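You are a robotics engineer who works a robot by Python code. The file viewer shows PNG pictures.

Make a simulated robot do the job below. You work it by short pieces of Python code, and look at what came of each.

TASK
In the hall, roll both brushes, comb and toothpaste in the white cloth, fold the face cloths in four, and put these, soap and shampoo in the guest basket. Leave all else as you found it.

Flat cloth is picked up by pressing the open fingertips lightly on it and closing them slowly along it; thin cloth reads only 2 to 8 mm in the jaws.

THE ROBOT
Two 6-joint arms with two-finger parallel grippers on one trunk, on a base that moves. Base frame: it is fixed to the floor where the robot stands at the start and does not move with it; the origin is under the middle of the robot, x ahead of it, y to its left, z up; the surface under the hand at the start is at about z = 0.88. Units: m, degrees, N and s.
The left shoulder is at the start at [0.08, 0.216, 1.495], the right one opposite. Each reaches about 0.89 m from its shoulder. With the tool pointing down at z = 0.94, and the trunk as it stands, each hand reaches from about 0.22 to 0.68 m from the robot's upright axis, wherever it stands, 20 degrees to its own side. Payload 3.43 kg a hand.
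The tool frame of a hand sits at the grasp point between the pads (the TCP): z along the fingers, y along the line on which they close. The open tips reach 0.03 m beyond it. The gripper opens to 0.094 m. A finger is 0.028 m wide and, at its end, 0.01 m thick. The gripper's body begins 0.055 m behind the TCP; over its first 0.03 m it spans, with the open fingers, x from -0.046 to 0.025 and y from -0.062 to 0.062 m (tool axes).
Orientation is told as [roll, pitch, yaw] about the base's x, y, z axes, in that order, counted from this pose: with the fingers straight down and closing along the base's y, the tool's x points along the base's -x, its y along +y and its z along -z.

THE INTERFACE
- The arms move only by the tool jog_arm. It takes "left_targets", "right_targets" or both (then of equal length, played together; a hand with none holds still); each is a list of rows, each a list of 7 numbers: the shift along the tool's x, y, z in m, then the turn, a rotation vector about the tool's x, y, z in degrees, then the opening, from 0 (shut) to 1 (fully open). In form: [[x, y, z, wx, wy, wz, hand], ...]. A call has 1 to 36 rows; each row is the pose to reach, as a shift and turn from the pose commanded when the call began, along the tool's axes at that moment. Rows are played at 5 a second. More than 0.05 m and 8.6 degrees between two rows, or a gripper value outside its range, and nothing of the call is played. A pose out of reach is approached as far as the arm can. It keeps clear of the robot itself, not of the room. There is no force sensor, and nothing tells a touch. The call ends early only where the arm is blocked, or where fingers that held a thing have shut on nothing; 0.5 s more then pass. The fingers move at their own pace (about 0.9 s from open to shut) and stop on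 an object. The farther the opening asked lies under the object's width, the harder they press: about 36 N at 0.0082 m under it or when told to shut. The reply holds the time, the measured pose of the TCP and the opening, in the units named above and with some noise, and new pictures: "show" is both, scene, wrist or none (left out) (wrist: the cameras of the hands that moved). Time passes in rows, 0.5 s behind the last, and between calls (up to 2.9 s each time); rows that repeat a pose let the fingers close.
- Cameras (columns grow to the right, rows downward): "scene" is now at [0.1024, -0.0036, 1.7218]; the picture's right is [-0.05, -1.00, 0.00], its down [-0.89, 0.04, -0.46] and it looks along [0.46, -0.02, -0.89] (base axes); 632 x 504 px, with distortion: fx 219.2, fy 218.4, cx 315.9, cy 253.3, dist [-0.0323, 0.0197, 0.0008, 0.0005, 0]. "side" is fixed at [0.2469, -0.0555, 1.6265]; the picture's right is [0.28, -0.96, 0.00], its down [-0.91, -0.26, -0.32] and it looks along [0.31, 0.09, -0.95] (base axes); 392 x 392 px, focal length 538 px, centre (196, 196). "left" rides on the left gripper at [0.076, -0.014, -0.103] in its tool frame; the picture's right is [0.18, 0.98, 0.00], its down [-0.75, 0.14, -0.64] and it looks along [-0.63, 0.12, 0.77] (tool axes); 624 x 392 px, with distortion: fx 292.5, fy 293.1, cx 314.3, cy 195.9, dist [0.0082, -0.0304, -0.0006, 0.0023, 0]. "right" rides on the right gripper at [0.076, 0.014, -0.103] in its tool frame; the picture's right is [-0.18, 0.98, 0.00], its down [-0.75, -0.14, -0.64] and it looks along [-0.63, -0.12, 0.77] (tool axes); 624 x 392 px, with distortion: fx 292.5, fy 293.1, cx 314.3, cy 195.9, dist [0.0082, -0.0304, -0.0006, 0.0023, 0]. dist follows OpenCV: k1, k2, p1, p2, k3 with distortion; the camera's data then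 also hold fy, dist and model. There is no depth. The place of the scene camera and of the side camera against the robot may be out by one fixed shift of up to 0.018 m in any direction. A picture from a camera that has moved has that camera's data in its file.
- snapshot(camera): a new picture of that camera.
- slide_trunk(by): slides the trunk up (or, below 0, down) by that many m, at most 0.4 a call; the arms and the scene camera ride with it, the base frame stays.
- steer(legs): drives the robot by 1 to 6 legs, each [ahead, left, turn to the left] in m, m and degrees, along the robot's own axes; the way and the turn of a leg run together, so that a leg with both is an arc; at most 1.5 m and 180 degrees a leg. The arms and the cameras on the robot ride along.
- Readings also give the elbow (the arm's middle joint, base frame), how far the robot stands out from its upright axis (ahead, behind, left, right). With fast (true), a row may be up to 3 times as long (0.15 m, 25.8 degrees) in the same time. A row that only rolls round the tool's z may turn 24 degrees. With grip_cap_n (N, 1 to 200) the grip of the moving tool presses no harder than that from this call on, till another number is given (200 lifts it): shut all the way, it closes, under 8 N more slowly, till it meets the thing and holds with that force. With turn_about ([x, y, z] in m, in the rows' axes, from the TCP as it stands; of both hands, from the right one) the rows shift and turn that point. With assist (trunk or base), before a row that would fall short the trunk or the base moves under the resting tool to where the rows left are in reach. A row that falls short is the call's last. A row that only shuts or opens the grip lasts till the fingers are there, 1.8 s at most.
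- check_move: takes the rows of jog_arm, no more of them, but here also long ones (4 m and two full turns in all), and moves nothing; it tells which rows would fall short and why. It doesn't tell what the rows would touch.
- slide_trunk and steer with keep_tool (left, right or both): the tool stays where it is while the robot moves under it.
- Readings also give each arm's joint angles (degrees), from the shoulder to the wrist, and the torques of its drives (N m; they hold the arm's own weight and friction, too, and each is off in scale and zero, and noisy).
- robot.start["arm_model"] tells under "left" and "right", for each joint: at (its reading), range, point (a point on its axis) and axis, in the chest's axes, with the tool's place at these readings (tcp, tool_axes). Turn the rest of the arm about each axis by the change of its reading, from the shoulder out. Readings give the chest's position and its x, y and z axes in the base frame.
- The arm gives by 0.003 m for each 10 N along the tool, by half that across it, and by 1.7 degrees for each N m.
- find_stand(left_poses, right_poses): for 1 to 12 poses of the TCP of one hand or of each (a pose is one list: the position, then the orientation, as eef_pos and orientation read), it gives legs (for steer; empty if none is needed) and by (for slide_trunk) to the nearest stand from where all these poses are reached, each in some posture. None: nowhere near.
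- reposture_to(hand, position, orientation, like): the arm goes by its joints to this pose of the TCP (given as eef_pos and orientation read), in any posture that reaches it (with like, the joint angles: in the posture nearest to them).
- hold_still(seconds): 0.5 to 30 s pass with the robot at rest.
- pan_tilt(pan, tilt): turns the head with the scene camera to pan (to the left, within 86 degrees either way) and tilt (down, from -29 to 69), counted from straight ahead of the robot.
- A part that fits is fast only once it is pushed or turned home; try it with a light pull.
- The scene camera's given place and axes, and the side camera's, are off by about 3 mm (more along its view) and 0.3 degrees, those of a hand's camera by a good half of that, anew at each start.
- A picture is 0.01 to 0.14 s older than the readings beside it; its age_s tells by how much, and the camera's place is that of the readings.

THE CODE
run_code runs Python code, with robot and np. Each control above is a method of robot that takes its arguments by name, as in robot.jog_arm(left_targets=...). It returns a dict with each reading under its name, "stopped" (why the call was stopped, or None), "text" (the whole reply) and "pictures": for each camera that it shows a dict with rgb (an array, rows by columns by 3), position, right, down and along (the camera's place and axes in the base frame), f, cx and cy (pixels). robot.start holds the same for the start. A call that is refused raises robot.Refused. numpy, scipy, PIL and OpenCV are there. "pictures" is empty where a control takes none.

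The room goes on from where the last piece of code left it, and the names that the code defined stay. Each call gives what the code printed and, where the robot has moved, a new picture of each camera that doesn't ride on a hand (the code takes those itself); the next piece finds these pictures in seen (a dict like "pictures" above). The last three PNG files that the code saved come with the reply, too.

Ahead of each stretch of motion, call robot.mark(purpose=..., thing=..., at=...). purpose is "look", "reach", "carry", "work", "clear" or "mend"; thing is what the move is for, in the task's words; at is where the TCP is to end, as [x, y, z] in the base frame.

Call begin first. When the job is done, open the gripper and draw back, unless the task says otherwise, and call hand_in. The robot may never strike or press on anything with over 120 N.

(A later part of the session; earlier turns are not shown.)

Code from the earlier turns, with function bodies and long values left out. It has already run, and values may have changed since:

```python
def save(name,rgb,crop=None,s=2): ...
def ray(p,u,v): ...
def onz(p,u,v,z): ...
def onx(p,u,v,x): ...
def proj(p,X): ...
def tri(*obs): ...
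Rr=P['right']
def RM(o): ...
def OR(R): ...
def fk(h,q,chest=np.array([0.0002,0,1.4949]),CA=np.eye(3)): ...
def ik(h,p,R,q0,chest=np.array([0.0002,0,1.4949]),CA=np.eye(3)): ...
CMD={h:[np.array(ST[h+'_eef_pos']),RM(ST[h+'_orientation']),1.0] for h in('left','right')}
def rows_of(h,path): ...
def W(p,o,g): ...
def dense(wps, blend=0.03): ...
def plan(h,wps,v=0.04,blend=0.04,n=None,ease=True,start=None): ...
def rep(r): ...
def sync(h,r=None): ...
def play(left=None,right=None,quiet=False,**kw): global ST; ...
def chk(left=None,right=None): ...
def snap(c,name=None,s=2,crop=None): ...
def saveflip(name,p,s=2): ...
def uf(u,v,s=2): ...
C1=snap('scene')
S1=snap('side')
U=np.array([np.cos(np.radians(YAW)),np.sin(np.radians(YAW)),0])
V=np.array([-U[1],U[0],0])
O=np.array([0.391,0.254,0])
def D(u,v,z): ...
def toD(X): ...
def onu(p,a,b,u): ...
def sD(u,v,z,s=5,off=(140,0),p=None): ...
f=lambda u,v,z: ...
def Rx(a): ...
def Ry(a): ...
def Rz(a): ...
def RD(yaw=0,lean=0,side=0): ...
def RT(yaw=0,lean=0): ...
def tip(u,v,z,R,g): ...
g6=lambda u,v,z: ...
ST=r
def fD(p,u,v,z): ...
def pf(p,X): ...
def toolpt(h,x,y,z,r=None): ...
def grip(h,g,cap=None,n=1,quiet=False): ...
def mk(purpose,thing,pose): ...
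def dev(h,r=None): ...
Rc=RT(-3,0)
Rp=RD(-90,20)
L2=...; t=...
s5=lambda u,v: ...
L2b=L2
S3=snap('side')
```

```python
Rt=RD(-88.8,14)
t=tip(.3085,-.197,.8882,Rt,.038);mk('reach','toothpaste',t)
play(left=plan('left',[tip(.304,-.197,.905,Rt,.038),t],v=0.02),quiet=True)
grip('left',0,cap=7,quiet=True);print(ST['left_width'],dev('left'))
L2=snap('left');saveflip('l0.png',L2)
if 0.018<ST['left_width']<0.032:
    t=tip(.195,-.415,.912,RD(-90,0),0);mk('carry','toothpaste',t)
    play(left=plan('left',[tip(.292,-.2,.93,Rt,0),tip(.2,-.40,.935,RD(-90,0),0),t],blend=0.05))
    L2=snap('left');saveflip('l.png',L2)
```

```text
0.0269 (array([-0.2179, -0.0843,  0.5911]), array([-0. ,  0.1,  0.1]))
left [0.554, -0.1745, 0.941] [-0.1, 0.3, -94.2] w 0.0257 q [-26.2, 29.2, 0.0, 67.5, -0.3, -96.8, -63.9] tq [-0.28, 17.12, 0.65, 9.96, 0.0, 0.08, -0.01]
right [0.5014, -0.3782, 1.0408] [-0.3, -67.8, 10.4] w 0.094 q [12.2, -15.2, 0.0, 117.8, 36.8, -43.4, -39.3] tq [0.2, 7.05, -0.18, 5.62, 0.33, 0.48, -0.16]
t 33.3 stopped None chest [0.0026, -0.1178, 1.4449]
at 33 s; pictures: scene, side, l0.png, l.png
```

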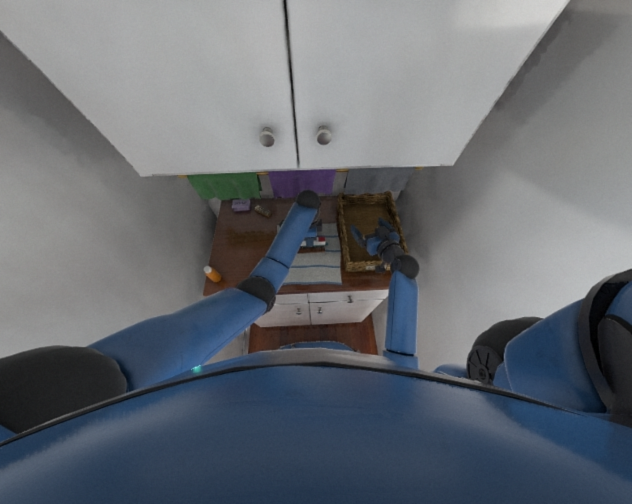

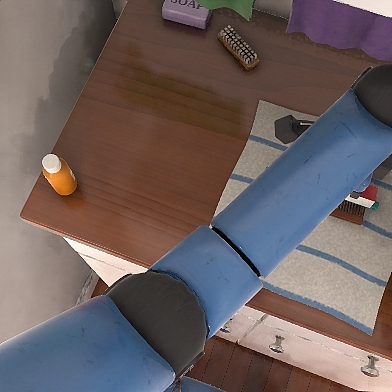

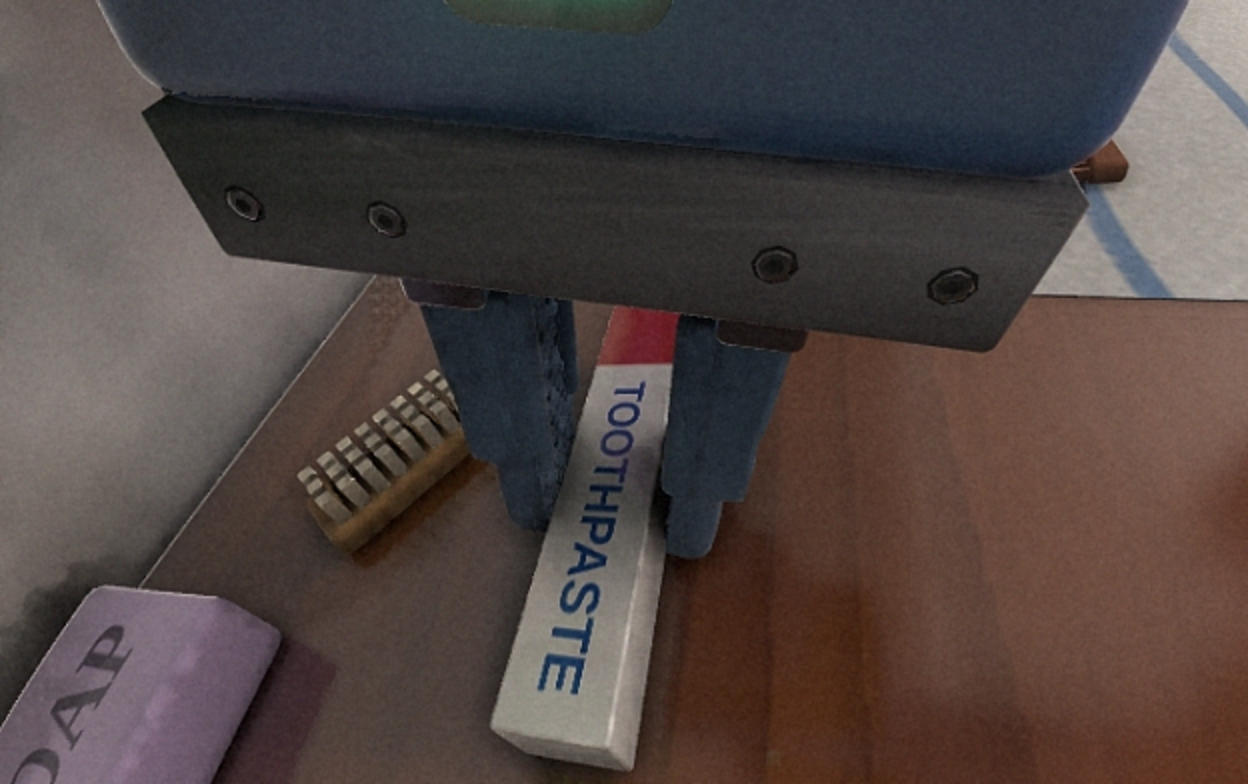

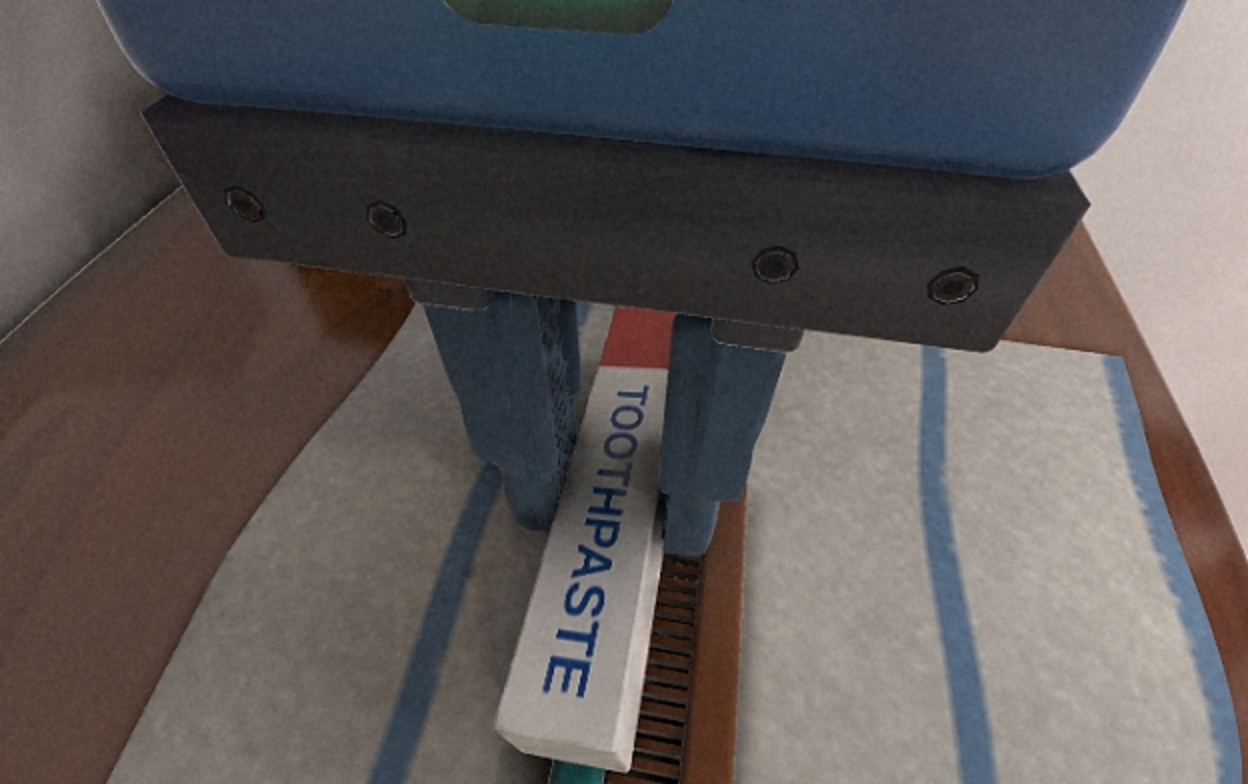

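```python
Rp=RD(-90,9)
t=tip(.1945,-.415,.9008,Rp,0);mk('carry','toothpaste',t)
play(left=plan('left',[t],v=0.02),quiet=True);print(dev('left'),ST['left_width'])
mk('clear','toothpaste',tip(.19,-.41,.94,Rp,.04))
grip('left',.04,quiet=True)
Rn=RT(-30.8,47)
nb=np.array([.3755,-.2145]);ld=np.array([-.859,.512])
t=tip(*(nb+ld*.05),.905,Rn,.09);mk('reach','nail brush',t)
pl=plan('left',[tip(.188,-.412,.945,Rp,.045),tip(.26,-.20,.94,RT(-38,38),.09),t],blend=0.05)
chk(left=pl)
play(left=pl)
L2=snap('left');saveflip('l.png',L2)
S3=snap('side');save('side.png',S3['rgb'],(240,140,392,240),8)
```

```text
(array([-0.6669,  0.1136, -0.6307]), array([-0.1,  0. ,  0.1])) 0.0257
13 rows; every row is in reach
left [0.6902, 0.054, 0.9258] [-0.2, -46.8, -34.9] w 0.0889 q [10.1, 19.7, 0.0, 68.0, 35.8, -54.8, -53.3] tq [-1.44, 14.94, 0.58, 10.3, 0.55, 0.54, 0.07]
right [0.5012, -0.3781, 1.041] [-0.3, -67.8, 10.4] w 0.094 q [12.2, -15.2, 0.0, 117.8, 36.8, -43.4, -39.3] tq [0.11, 6.77, -0.4, 5.68, 0.32, 0.46, -0.15]
t 38.2 stopped None chest [0.0023, -0.1176, 1.4449]
at 38 s; pictures: scene, side, l.png, side.png
```

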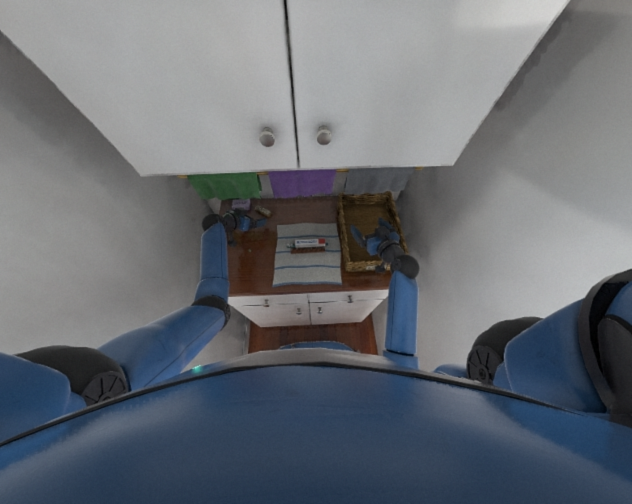

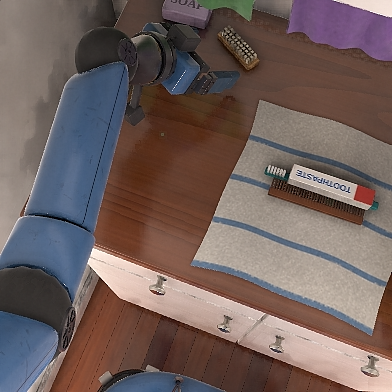

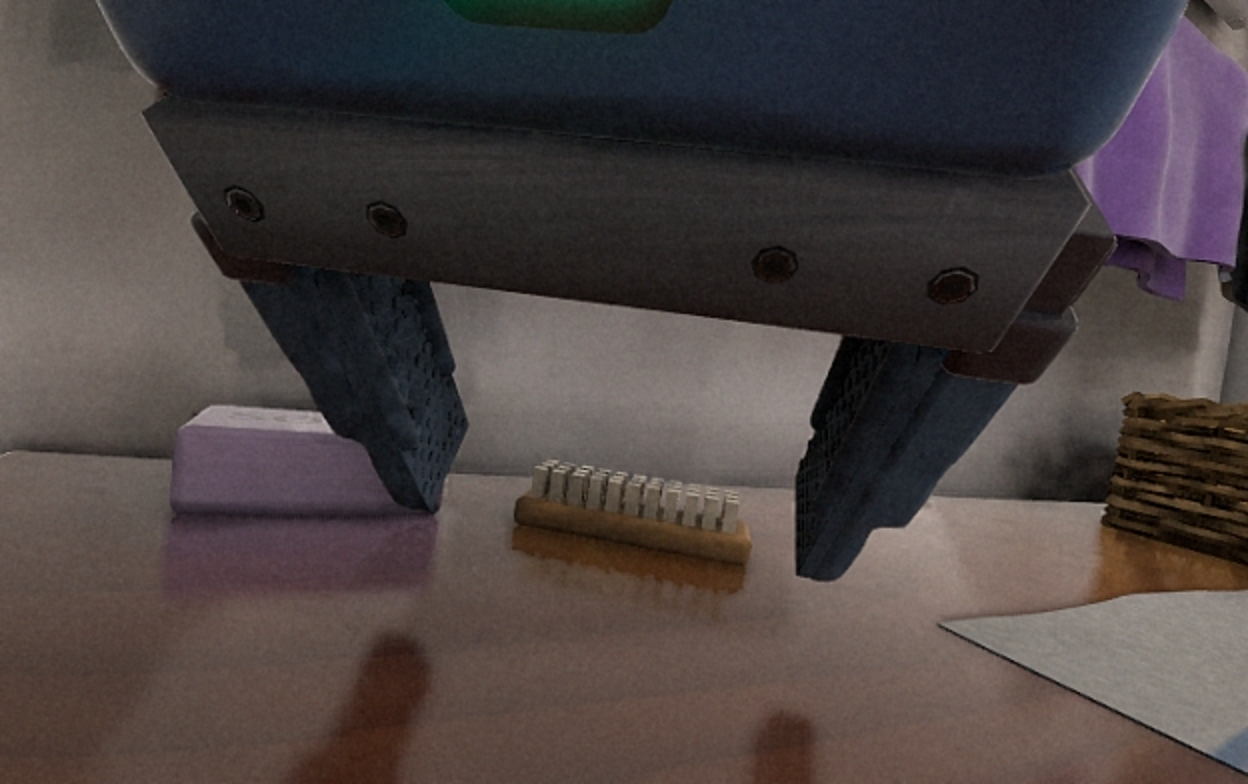

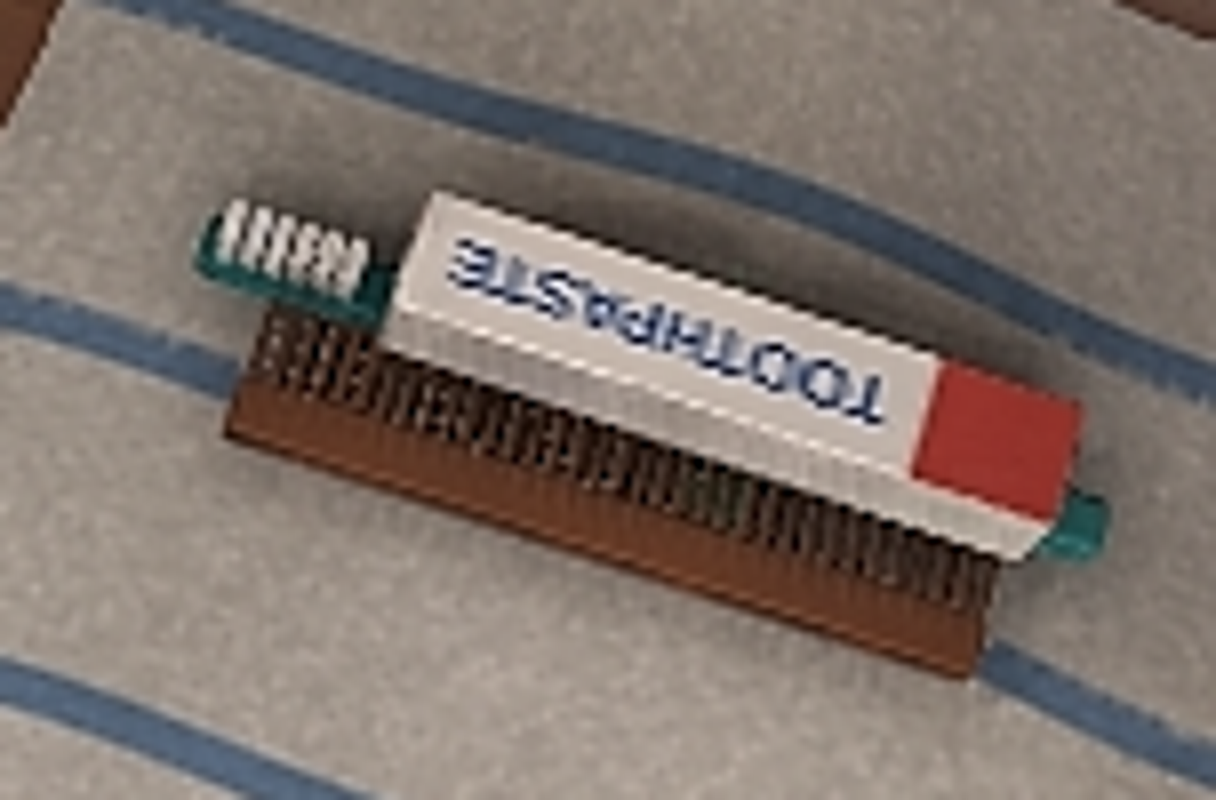

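```python
S2=dict(S1);S2['position']=S1['position']-0.007*V-0.002*U
a=tri((L2,*uf(516,526)),(L2b,*uf(378,594)))[0];b=tri((L2,*uf(747,563)),(S2,*s5(545,350)[1:]))[0]
print(toD(a),toD(b),fD(L2,514,510,.885),fD(L2,750,548,.885))
c=(toD(a)+toD(b))[:2]/2-ld*.0115;print(c)
t=tip(*(nb-ld*.004),.8918,Rn,.089);mk('reach','nail brush',t)
assert np.linalg.norm((c-nb)@np.array([.512,.859]))<0.003
play(left=plan('left',[tip(*(nb+ld*.015),.896,Rn,.089),t],v=0.02),quiet=True);print(dev('left'))
grip('left',0,cap=15,quiet=True);print(ST['left_width'],dev('left'))
L3=snap('left');saveflip('l0.png',L3)
if 0.07<ST['left_width']<0.085:
    Rp=RT(0,47)
    t=tip(.158,-.405,.912,Rp,0);mk('carry','nail brush',t)
    play(left=plan('left',[tip(*(nb+ld*.005),.902,Rn,0),tip(.29,-.19,.915,RT(-26,47),0),tip(.15,-.27,.925,RT(-8,47),0),tip(.14,-.39,.925,Rp,0),t],blend=0.06))
    L3=snap('left');saveflip('l.png',L3)
    S3=snap('side');save('side.png',S3['rgb'],(240,140,392,240),8)
```

```text
[ 0.39   -0.1784  0.8761] [ 0.3451 -0.2421  0.8799] [ 0.3793 -0.1745  0.885 ] [ 0.3433 -0.2416  0.885 ]
[ 0.3774 -0.2161]
(array([-0.1145,  0.4272, -0.46  ]), array([0.1, 0.3, 0. ]))
0.0803 (array([-1.2264,  0.5442, -0.46  ]), array([0.1, 0. , 0.1]))
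left [0.4964, -0.1606, 0.9318] [-0.2, -46.9, -4.3] w 0.0803 q [-39.8, -1.7, 0.0, 96.6, -32.5, -59.7, 47.3] tq [-0.14, 8.22, 0.66, 10.52, -0.66, 0.77, 0.0]
right [0.5014, -0.3782, 1.0408] [-0.3, -67.8, 10.4] w 0.094 q [12.2, -15.2, 0.0, 117.8, 36.8, -43.4, -39.3] tq [0.2, 7.02, -0.32, 5.61, 0.36, 0.45, -0.17]
t 43.4 stopped None chest [0.0027, -0.1177, 1.4449]
at 43 s; pictures: scene, side, l0.png, l.png, side.png
```

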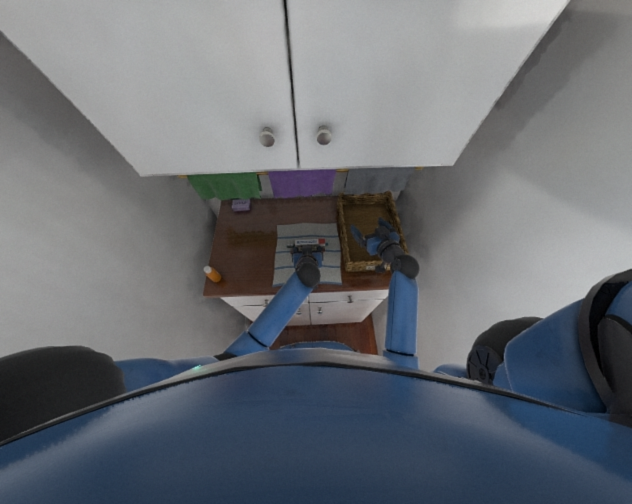

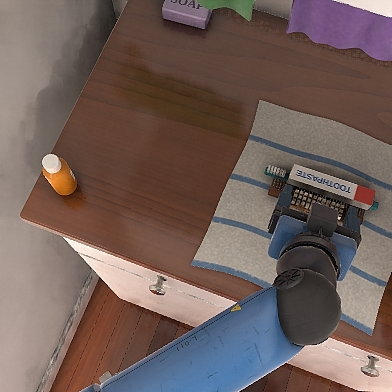

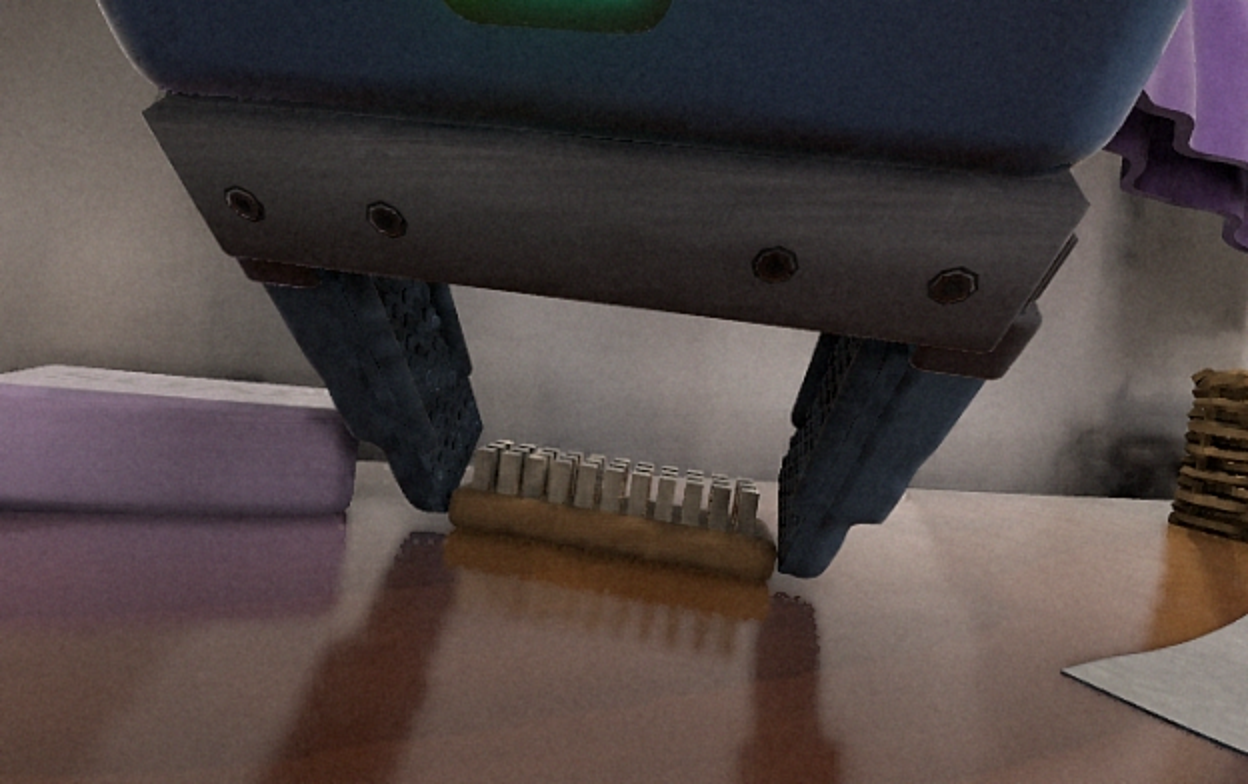

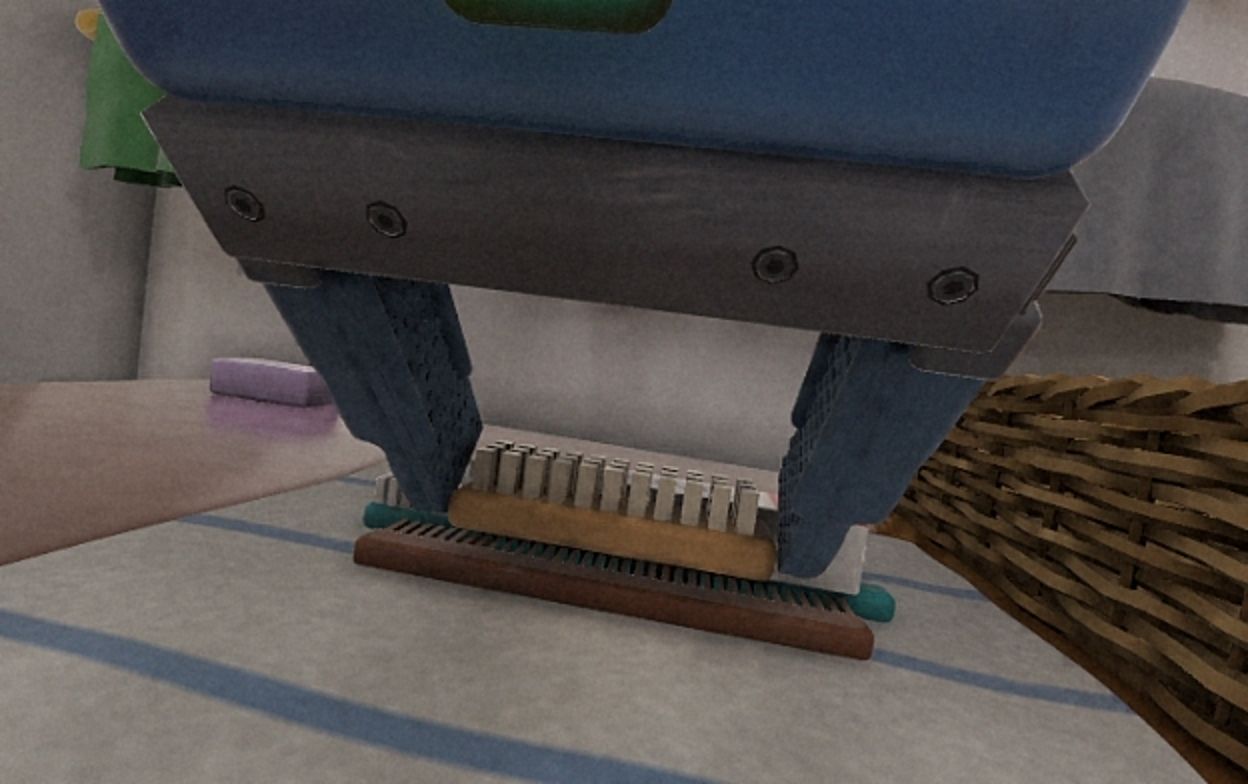

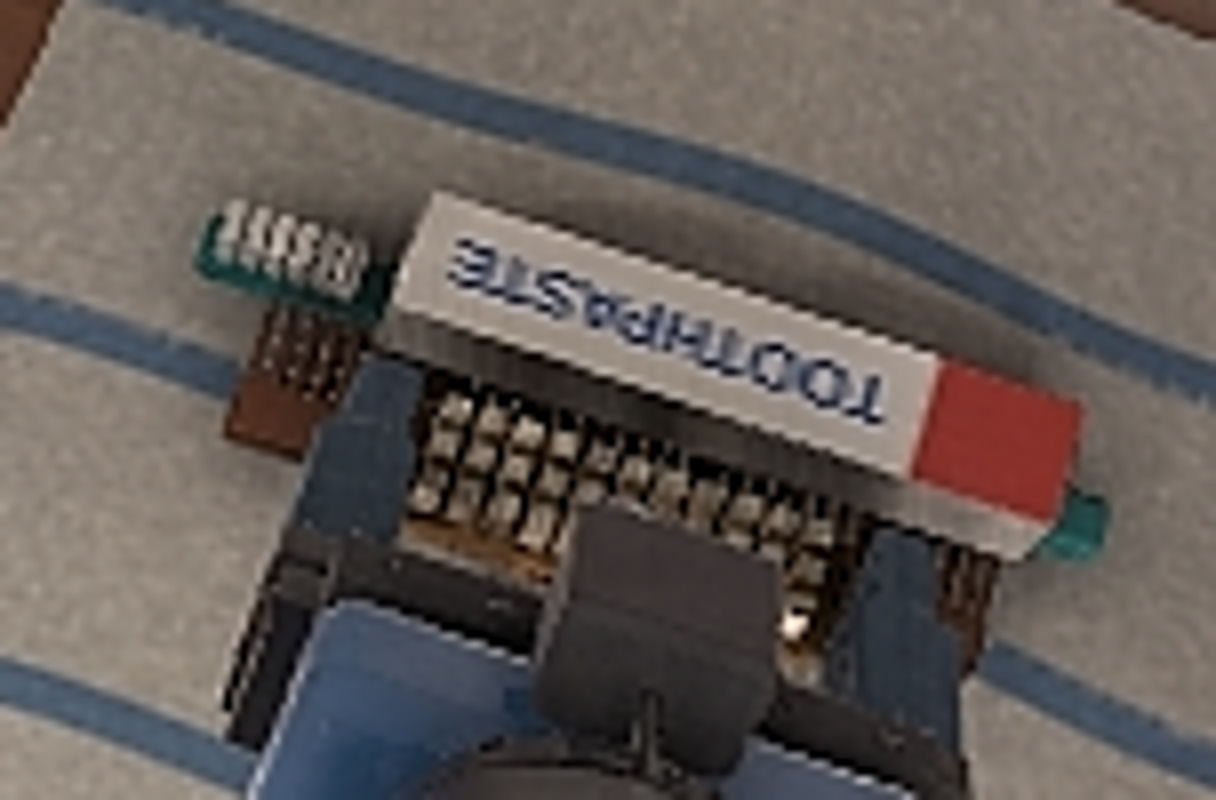

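```python
t=tip(.171,-.405,.8998,Rp,0);mk('carry','nail brush',t)
play(left=plan('left',[tip(.168,-.405,.904,Rp,0),t],v=0.01),quiet=True);print(dev('left'))
mk('clear','nail brush',tip(.15,-.40,.935,Rp,.092))
grip('left',.093,quiet=True)
L4=snap('left');saveflip('l.png',L4)
for z in(.95,.96):
    print(z,[toD(onz(C1,230+u/5,165+v/5,z)) for u,v in [(728,190),(745,350),(765,520),(1062,520)]])
for v in(-.545,-.555): 
    o,d=ray(L3,*uf(1240,385));X=o+d*(v-(o-O)@V)/(d@V);print(toD(X))
print('base',[fD(L3,*q,.88) for q in[(905,535),(1100,680),(1205,780)]],'cloth edge',[fD(L3,*q,.881) for q in[(905,541),(1060,668),(1170,780)]])
print('Rr',[toD(onz(Rr,u/2,v/2,.96)) for u,v in[(330,365),(345,350)]])
C2=snap('scene');save('scene.png',C2['rgb'],(260,180,420,300),7)
```

```text
(array([-0.7815,  0.0779, -0.16  ]), array([-0.1,  0. , -0.2]))
0.95 [array([ 0.3993, -0.5325,  0.95  ]), array([ 0.2271, -0.5289,  0.95  ]), array([ 0.0725, -0.5275,  0.95  ]), array([ 0.0781, -0.7579,  0.95  ])]
0.96 [array([ 0.3906, -0.5292,  0.96  ]), array([ 0.2207, -0.5257,  0.96  ]), array([ 0.0681, -0.5243,  0.96  ]), array([ 0.0736, -0.7517,  0.96  ])]
[ 0.155  -0.545   0.9585]
[ 0.1665 -0.555   0.9596]
base [array([ 0.2957, -0.5304,  0.88  ]), array([ 0.1677, -0.5356,  0.88  ]), array([ 0.1247, -0.5312,  0.88  ])] cloth edge [array([ 0.2797, -0.5247,  0.881 ]), array([ 0.1689, -0.5258,  0.881 ]), array([ 0.1222, -0.5209,  0.881 ])]
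Rr [array([ 0.0715, -0.5488,  0.96  ]), array([ 0.0668, -0.5421,  0.96  ])]
at 45 s; pictures: scene, side, l.png, scene.png
```

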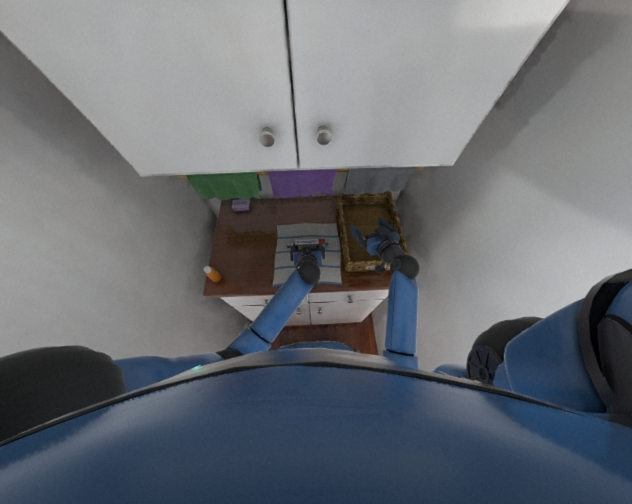

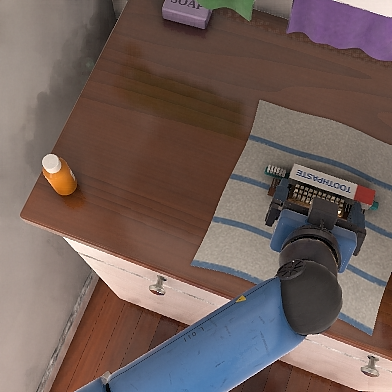

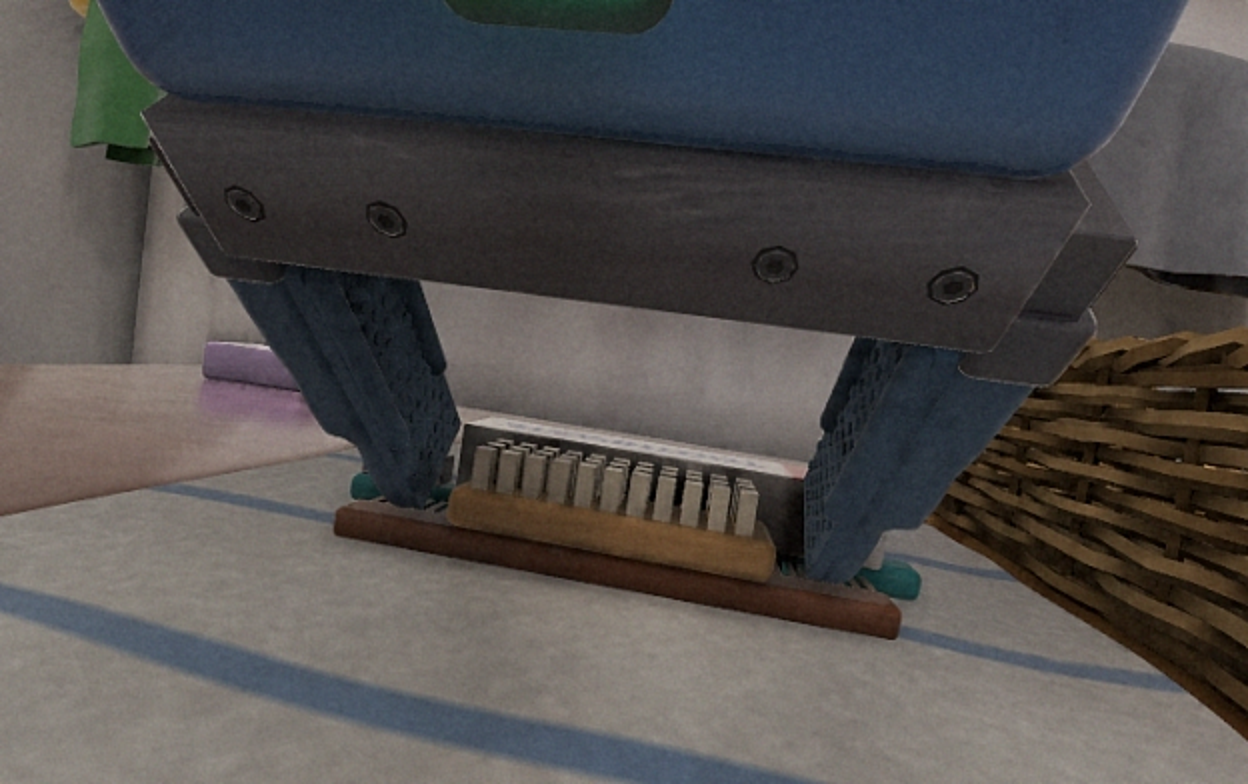

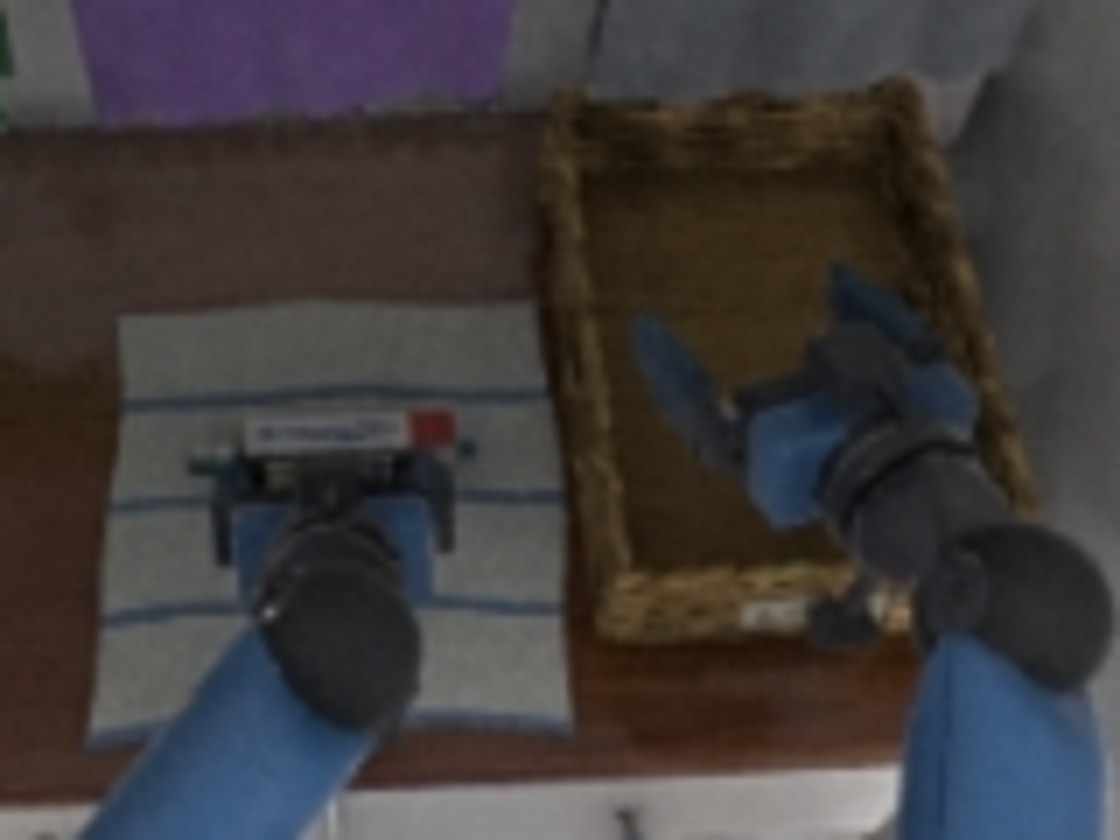

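```python
def cor(u,v,z,R,g):
    # pose from the lowest fingertip edge (mid between the jaws)
    s=1 if R[2,0]<0 else -1
    return (D(u,v,z)-0.03*R[:,2]-s*0.014*R[:,0],R,g/0.094)
RL=RT(0,28);RR=RT(-28,30)
tl=cor(.288,-.298,.897,RL,.037);tr=cor(.280,-.499,.897,RR,.037)
pl=plan('left',[tip(.145,-.40,.935,Rp,.093),cor(.20,-.30,.95,RT(0,36),.06),cor(.28,-.298,.925,RL,.037),tl],blend=.05,n=14)
pr=plan('right',[tip(.23,-.56,1.02,RT(-5,48),.06),cor(.265,-.495,.975,RR,.037),tr],blend=.05,n=16)
chk(left=pl,right=pr)
def clear(pl,pr):
    def pts(p,R):
        A=[(x,y,z) for x in(-.02,.025) for y in(-.052,0,.052) for z in(-.055,-.085,-.11)]+[(-.046,0,-.06),(-.046,0,-.085),(.076,0,-.103),(0,0,.03),(0,0,0),(0,0,-.15),(0,0,-.205)]
        return p+np.array(A)@R.T
    n=max(len(pl),len(pr));out=[]
    for i in range(n):
        a=pts(*pl[min(i,len(pl)-1)][:2]);b=pts(*pr[min(i,len(pr)-1)][:2]);out.append(np.linalg.norm(a[:,None]-b[None],axis=2).min())
    return np.array(out).round(3)
print(clear(pl,pr))
```

```text
16 rows; every row is in reach
[0.127 0.118 0.114 0.114 0.115 0.117 0.117 0.115 0.107 0.096 0.085 0.075 0.071 0.069 0.069 0.069]
at 45 s; pictures: scene, side
```

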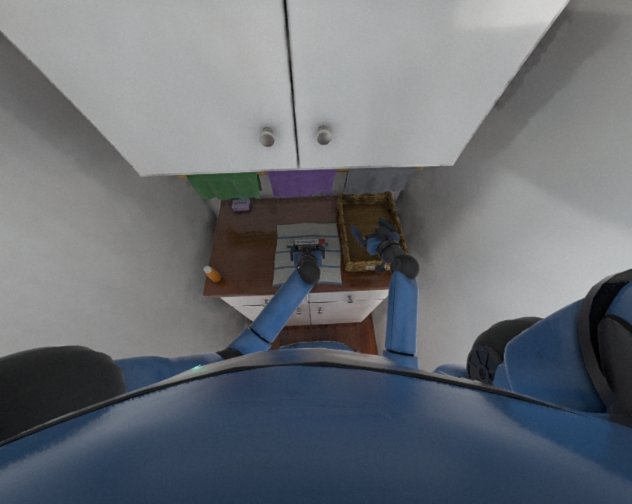

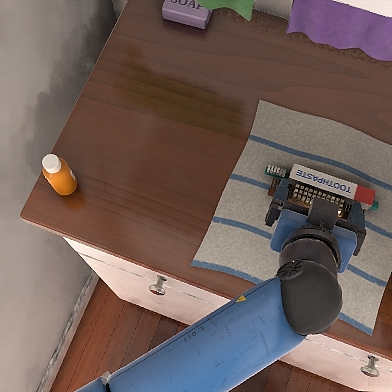

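```python
mk('reach','white cloth',tl)
play(left=pl,right=pr,grip_cap_n=25);print(dev('left'),dev('right'))
L5=snap('left');saveflip('l.png',L5);R5=snap('right');saveflip('r.png',R5)
```

```text
left [0.6536, -0.0639, 0.9294] [0.2, -28.2, -4.5] w 0.0374 q [-13.7, 20.7, 0.0, 74.3, -7.0, -67.7, 14.6] tq [-0.64, 15.3, 0.48, 10.4, -0.2, 0.6, 0.03]
right [0.6301, -0.2625, 0.9294] [-0.1, -30.3, -32.4] w 0.0378 q [-19.6, 22.9, 0.0, 70.3, -23.1, -73.3, 50.7] tq [0.34, 22.37, -0.33, 4.89, -0.33, 0.17, -0.15]
t 48.5 stopped None chest [0.0025, -0.1177, 1.4449]
(array([-0.5806,  0.6843, -0.661 ]), array([ 0.2, -0.2, -0.1])) (array([-0.3075,  0.5313, -0.5808]), array([-0.2, -0.2, -0.2]))
at 48 s; pictures: scene, side, l.png, r.png
```

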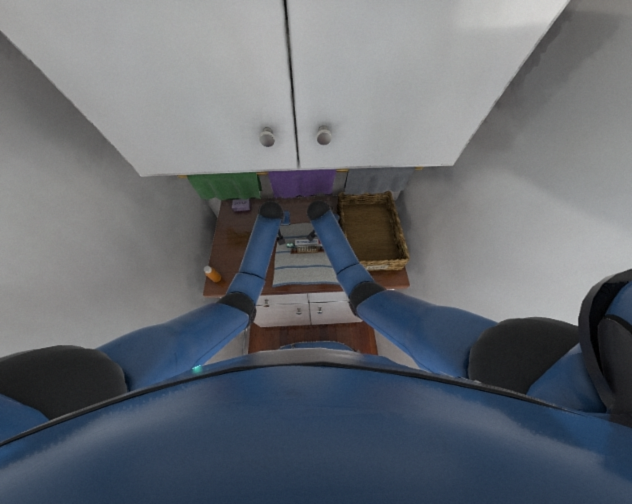

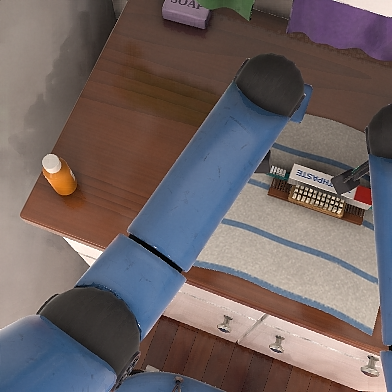

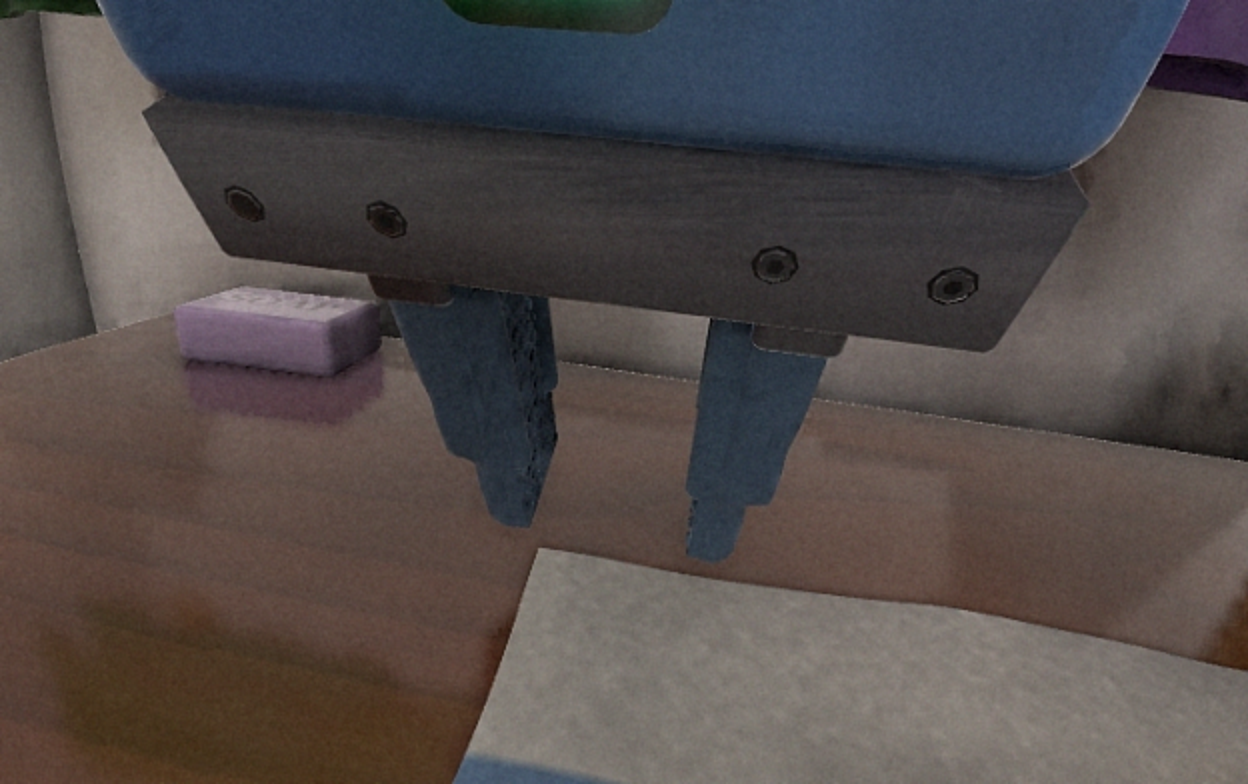

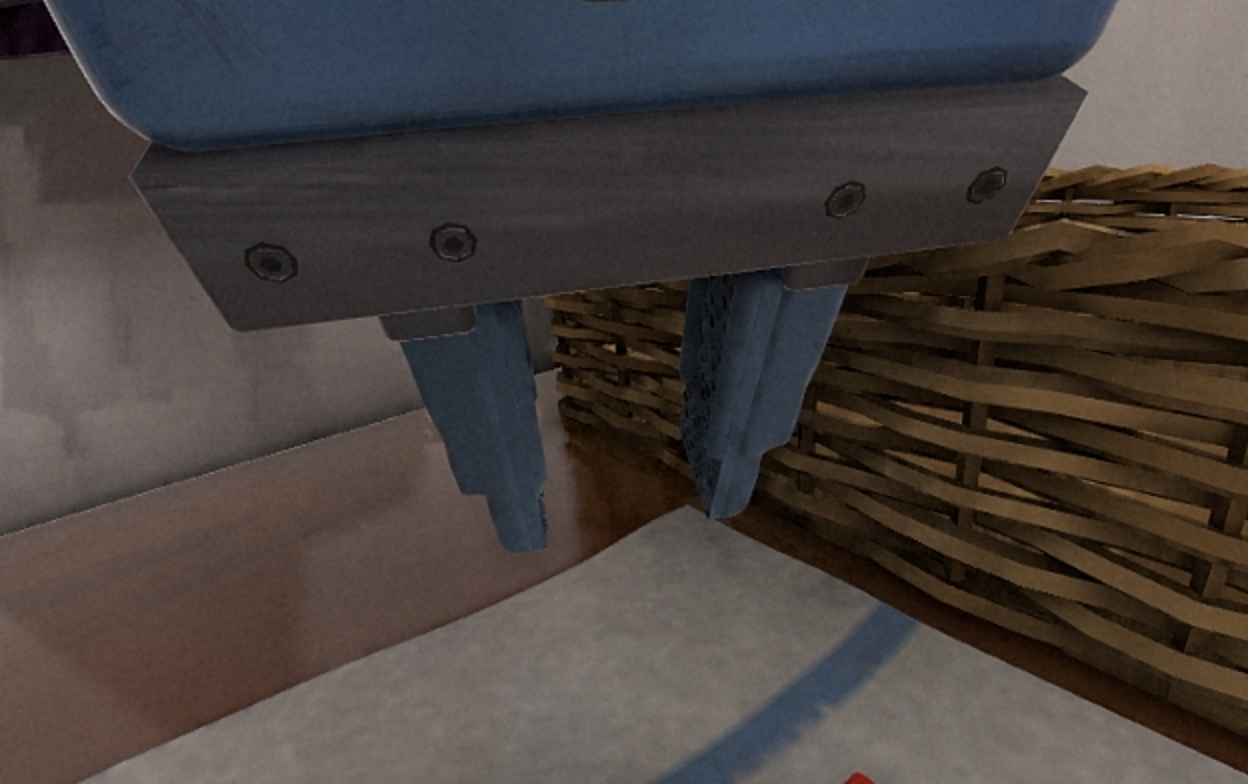

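```python
print('L',[fD(L5,*q,.881) for q in[(539,548),(740,582),(950,607),(470,755)]])
print('R',[fD(R5,*q,.881) for q in[(688,505),(582,562),(300,682),(918,620)]])
print('basket base',[fD(R5,*q,.88) for q in[(565,420),(880,575),(1200,720)]])
# body corners in tool frame from picture (plane x=0.025)
def intool(h,p,u,v,x,r=None):
    r=r or ST;o,d=ray(p,*uf(u,v));R=RM(r[h+'_orientation']);o=R.T@(o-np.array(r[h+'_eef_pos']));d=R.T@d;return o+d*(x-o[0])/d[0]
print([intool('right',R5,*q,.025) for q in[(1012,235),(1087,93),(235,330),(133,178)]])
print([intool('right',R5,*q,.014) for q in[(546,547),(505,550),(464,492),(711,517)]])
for x in(.025,0,-.022):print(toD(toolpt('right',x,-.052,-.055)))
```

```text
L [array([ 0.2994, -0.2775,  0.881 ]), array([ 0.2999, -0.3323,  0.881 ]), array([ 0.3044, -0.3873,  0.881 ]), array([ 0.2395, -0.2823,  0.881 ])]
R [array([ 0.2997, -0.5366,  0.881 ]), array([ 0.2994, -0.496 ,  0.881 ]), array([ 0.308, -0.426,  0.881]), array([ 0.228, -0.539,  0.881])]
basket base [array([ 0.3912, -0.5487,  0.88  ]), array([ 0.2425, -0.5485,  0.88  ]), array([ 0.1795, -0.551 ,  0.88  ])]
[array([ 0.025 , -0.0451, -0.0599]), array([ 0.025 , -0.0443, -0.0775]), array([ 0.025 ,  0.0458, -0.0595]), array([ 0.025 ,  0.0458, -0.0771])]
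[array([0.014 , 0.0197, 0.0259]), array([0.014 , 0.029 , 0.0238]), array([ 0.014 ,  0.0329, -0.0035]), array([ 0.014 , -0.0203,  0.0252])]
[ 0.2091 -0.5196  0.9644]
[ 0.2282 -0.5298  0.977 ]
[ 0.2449 -0.5388  0.9881]
at 48 s; pictures: none, as the robot has not moved
```

```python
zc=.8795
tl=cor(.288,-.303,zc,RL,.037);tr=cor(.281,-.505,zc,RR,.037)
mk('reach','white cloth',tl)
play(left=plan('left',[cor(.288,-.303,.886,RL,.037),tl],n=4),right=plan('right',[cor(.281,-.505,.886,RR,.037),tr],n=4));print(dev('left'),dev('right'))
L5=snap('left');saveflip('l.png',L5);R5=snap('right');saveflip('r.png',R5)
```

```text
left [0.653, -0.0693, 0.9135] [0.1, -28.3, -4.5] w 0.0374 q [-14.4, 21.2, 0.0, 70.7, -7.5, -64.5, 15.7] tq [-1.09, 13.5, 0.54, 9.01, -0.17, 0.21, 0.05]
right [0.6306, -0.2685, 0.914] [-0.1, -30.4, -32.4] w 0.0351 q [-18.9, 23.0, 0.0, 67.3, -23.3, -70.2, 51.2] tq [0.07, 18.62, -0.4, 4.23, -0.09, 0.03, -0.16]
t 49.9 stopped None chest [0.0016, -0.1176, 1.445]
(array([-0.774 ,  0.2545,  0.939 ]), array([ 0.1, -0.3, -0.2])) (array([-0.359 ,  0.5856,  1.5192]), array([-0.3, -0.3, -0.2]))
at 50 s; pictures: scene, side, l.png, r.png
```

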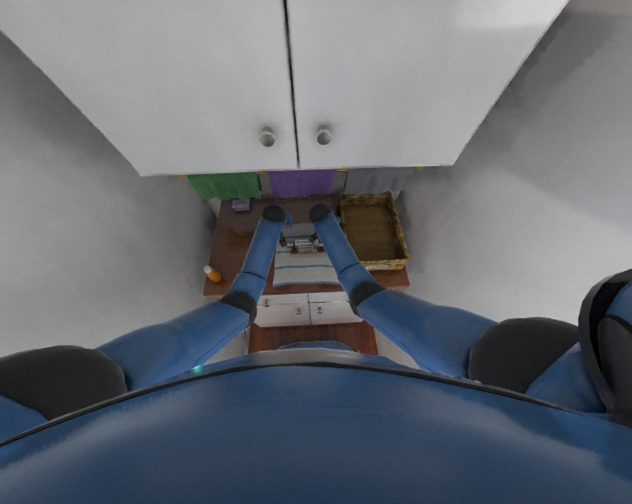

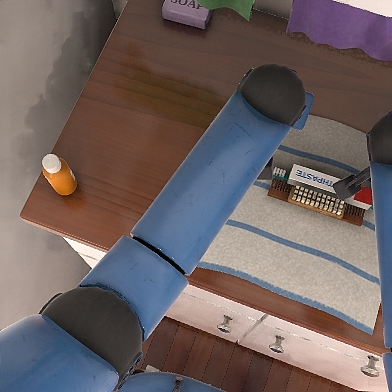

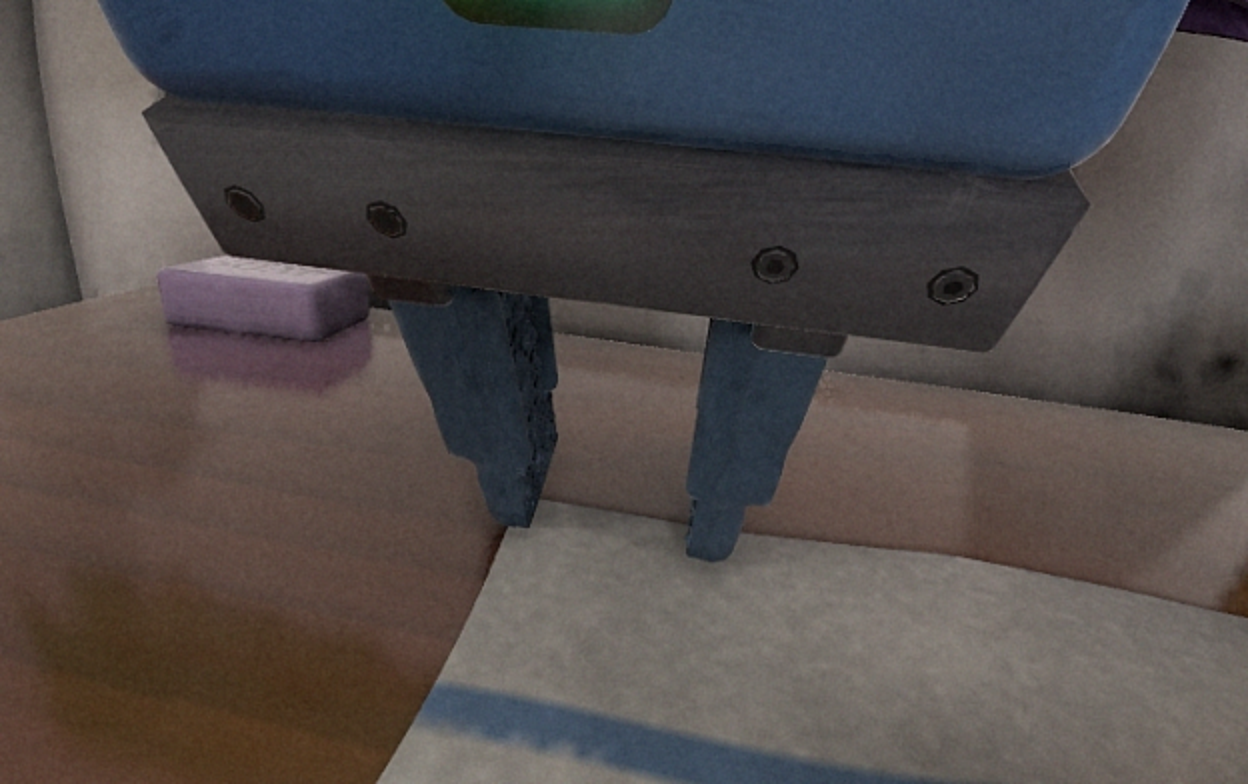

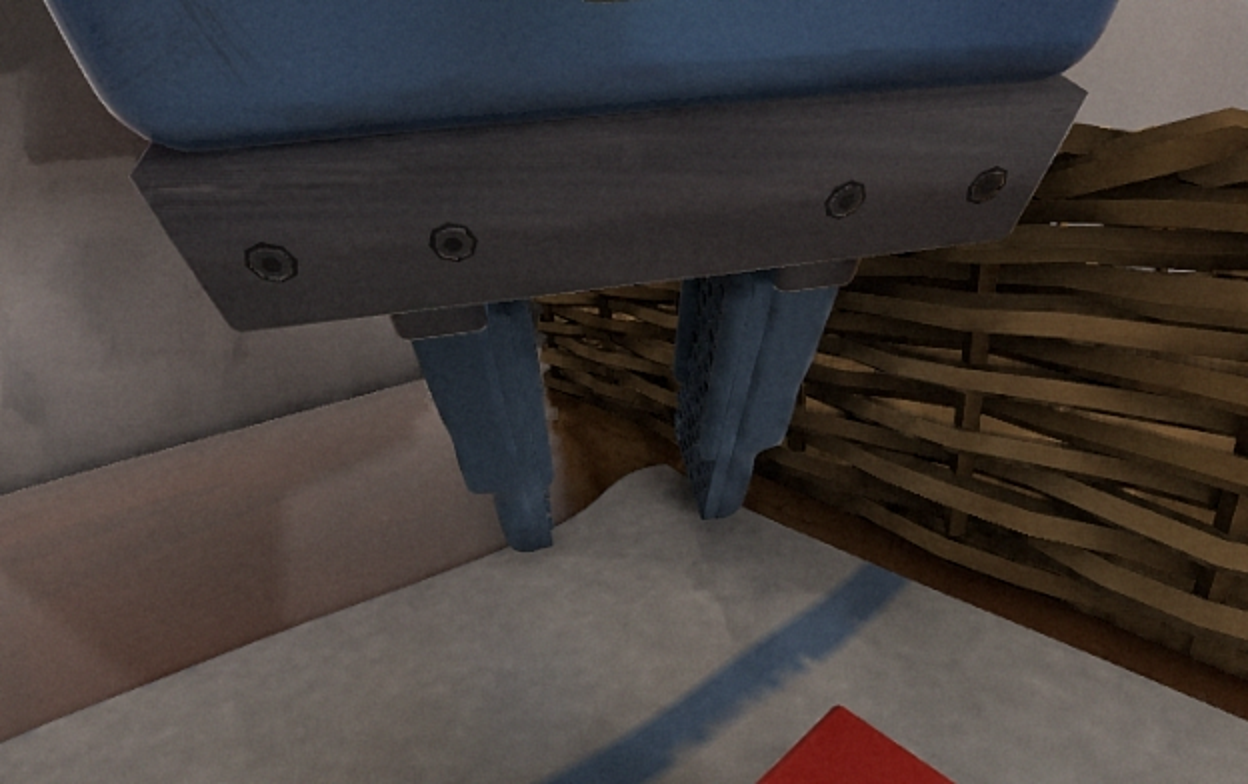

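```python
def pinch_rows(h,g0,sgn,steps=(.031,.026,.021,.016),up=0.0005):
    # sgn: TCP shifts along sgn*tool y by half of the closing
    p,R,_=CMD[h];o=[]
    for g in list(steps)+[0,0]:
        o.append((p+R[:,1]*sgn*(g0-max(g,.006))/2+np.array([0,0,up]),R,g/.094))
    return o
mk('work','white cloth',cor(.288,-.318,zc,RL,0))
play(left=pinch_rows('left',.037,-1),right=pinch_rows('right',.035,1),grip_cap_n=25);print(dev('left'),dev('right'))
L5=snap('left');saveflip('l.png',L5);R5=snap('right');saveflip('r.png',R5)
```

```text
left [0.6515, -0.0849, 0.9135] [0.1, -27.9, -4.4] w 0.0129 q [-16.1, 22.1, 0.0, 69.4, -8.2, -64.8, 17.6] tq [-1.12, 13.68, 0.61, 8.81, -0.25, 0.36, 0.06]
right [0.6387, -0.2569, 0.9141] [0.0, -30.0, -32.5] w 0.002 q [-19.9, 25.3, 0.0, 63.8, -23.4, -69.7, 52.6] tq [0.17, 20.4, -0.28, 4.29, -0.17, 0.04, -0.13]
t 52.6 stopped None chest [0.0014, -0.1177, 1.4449]
(array([-1.1001,  0.0859,  0.439 ]), array([ 0.1,  0.1, -0.1])) (array([ 0.0411, -0.0424,  1.1192]), array([-0. , -0. , -0.2]))
at 53 s; pictures: scene, side, l.png, r.png
```

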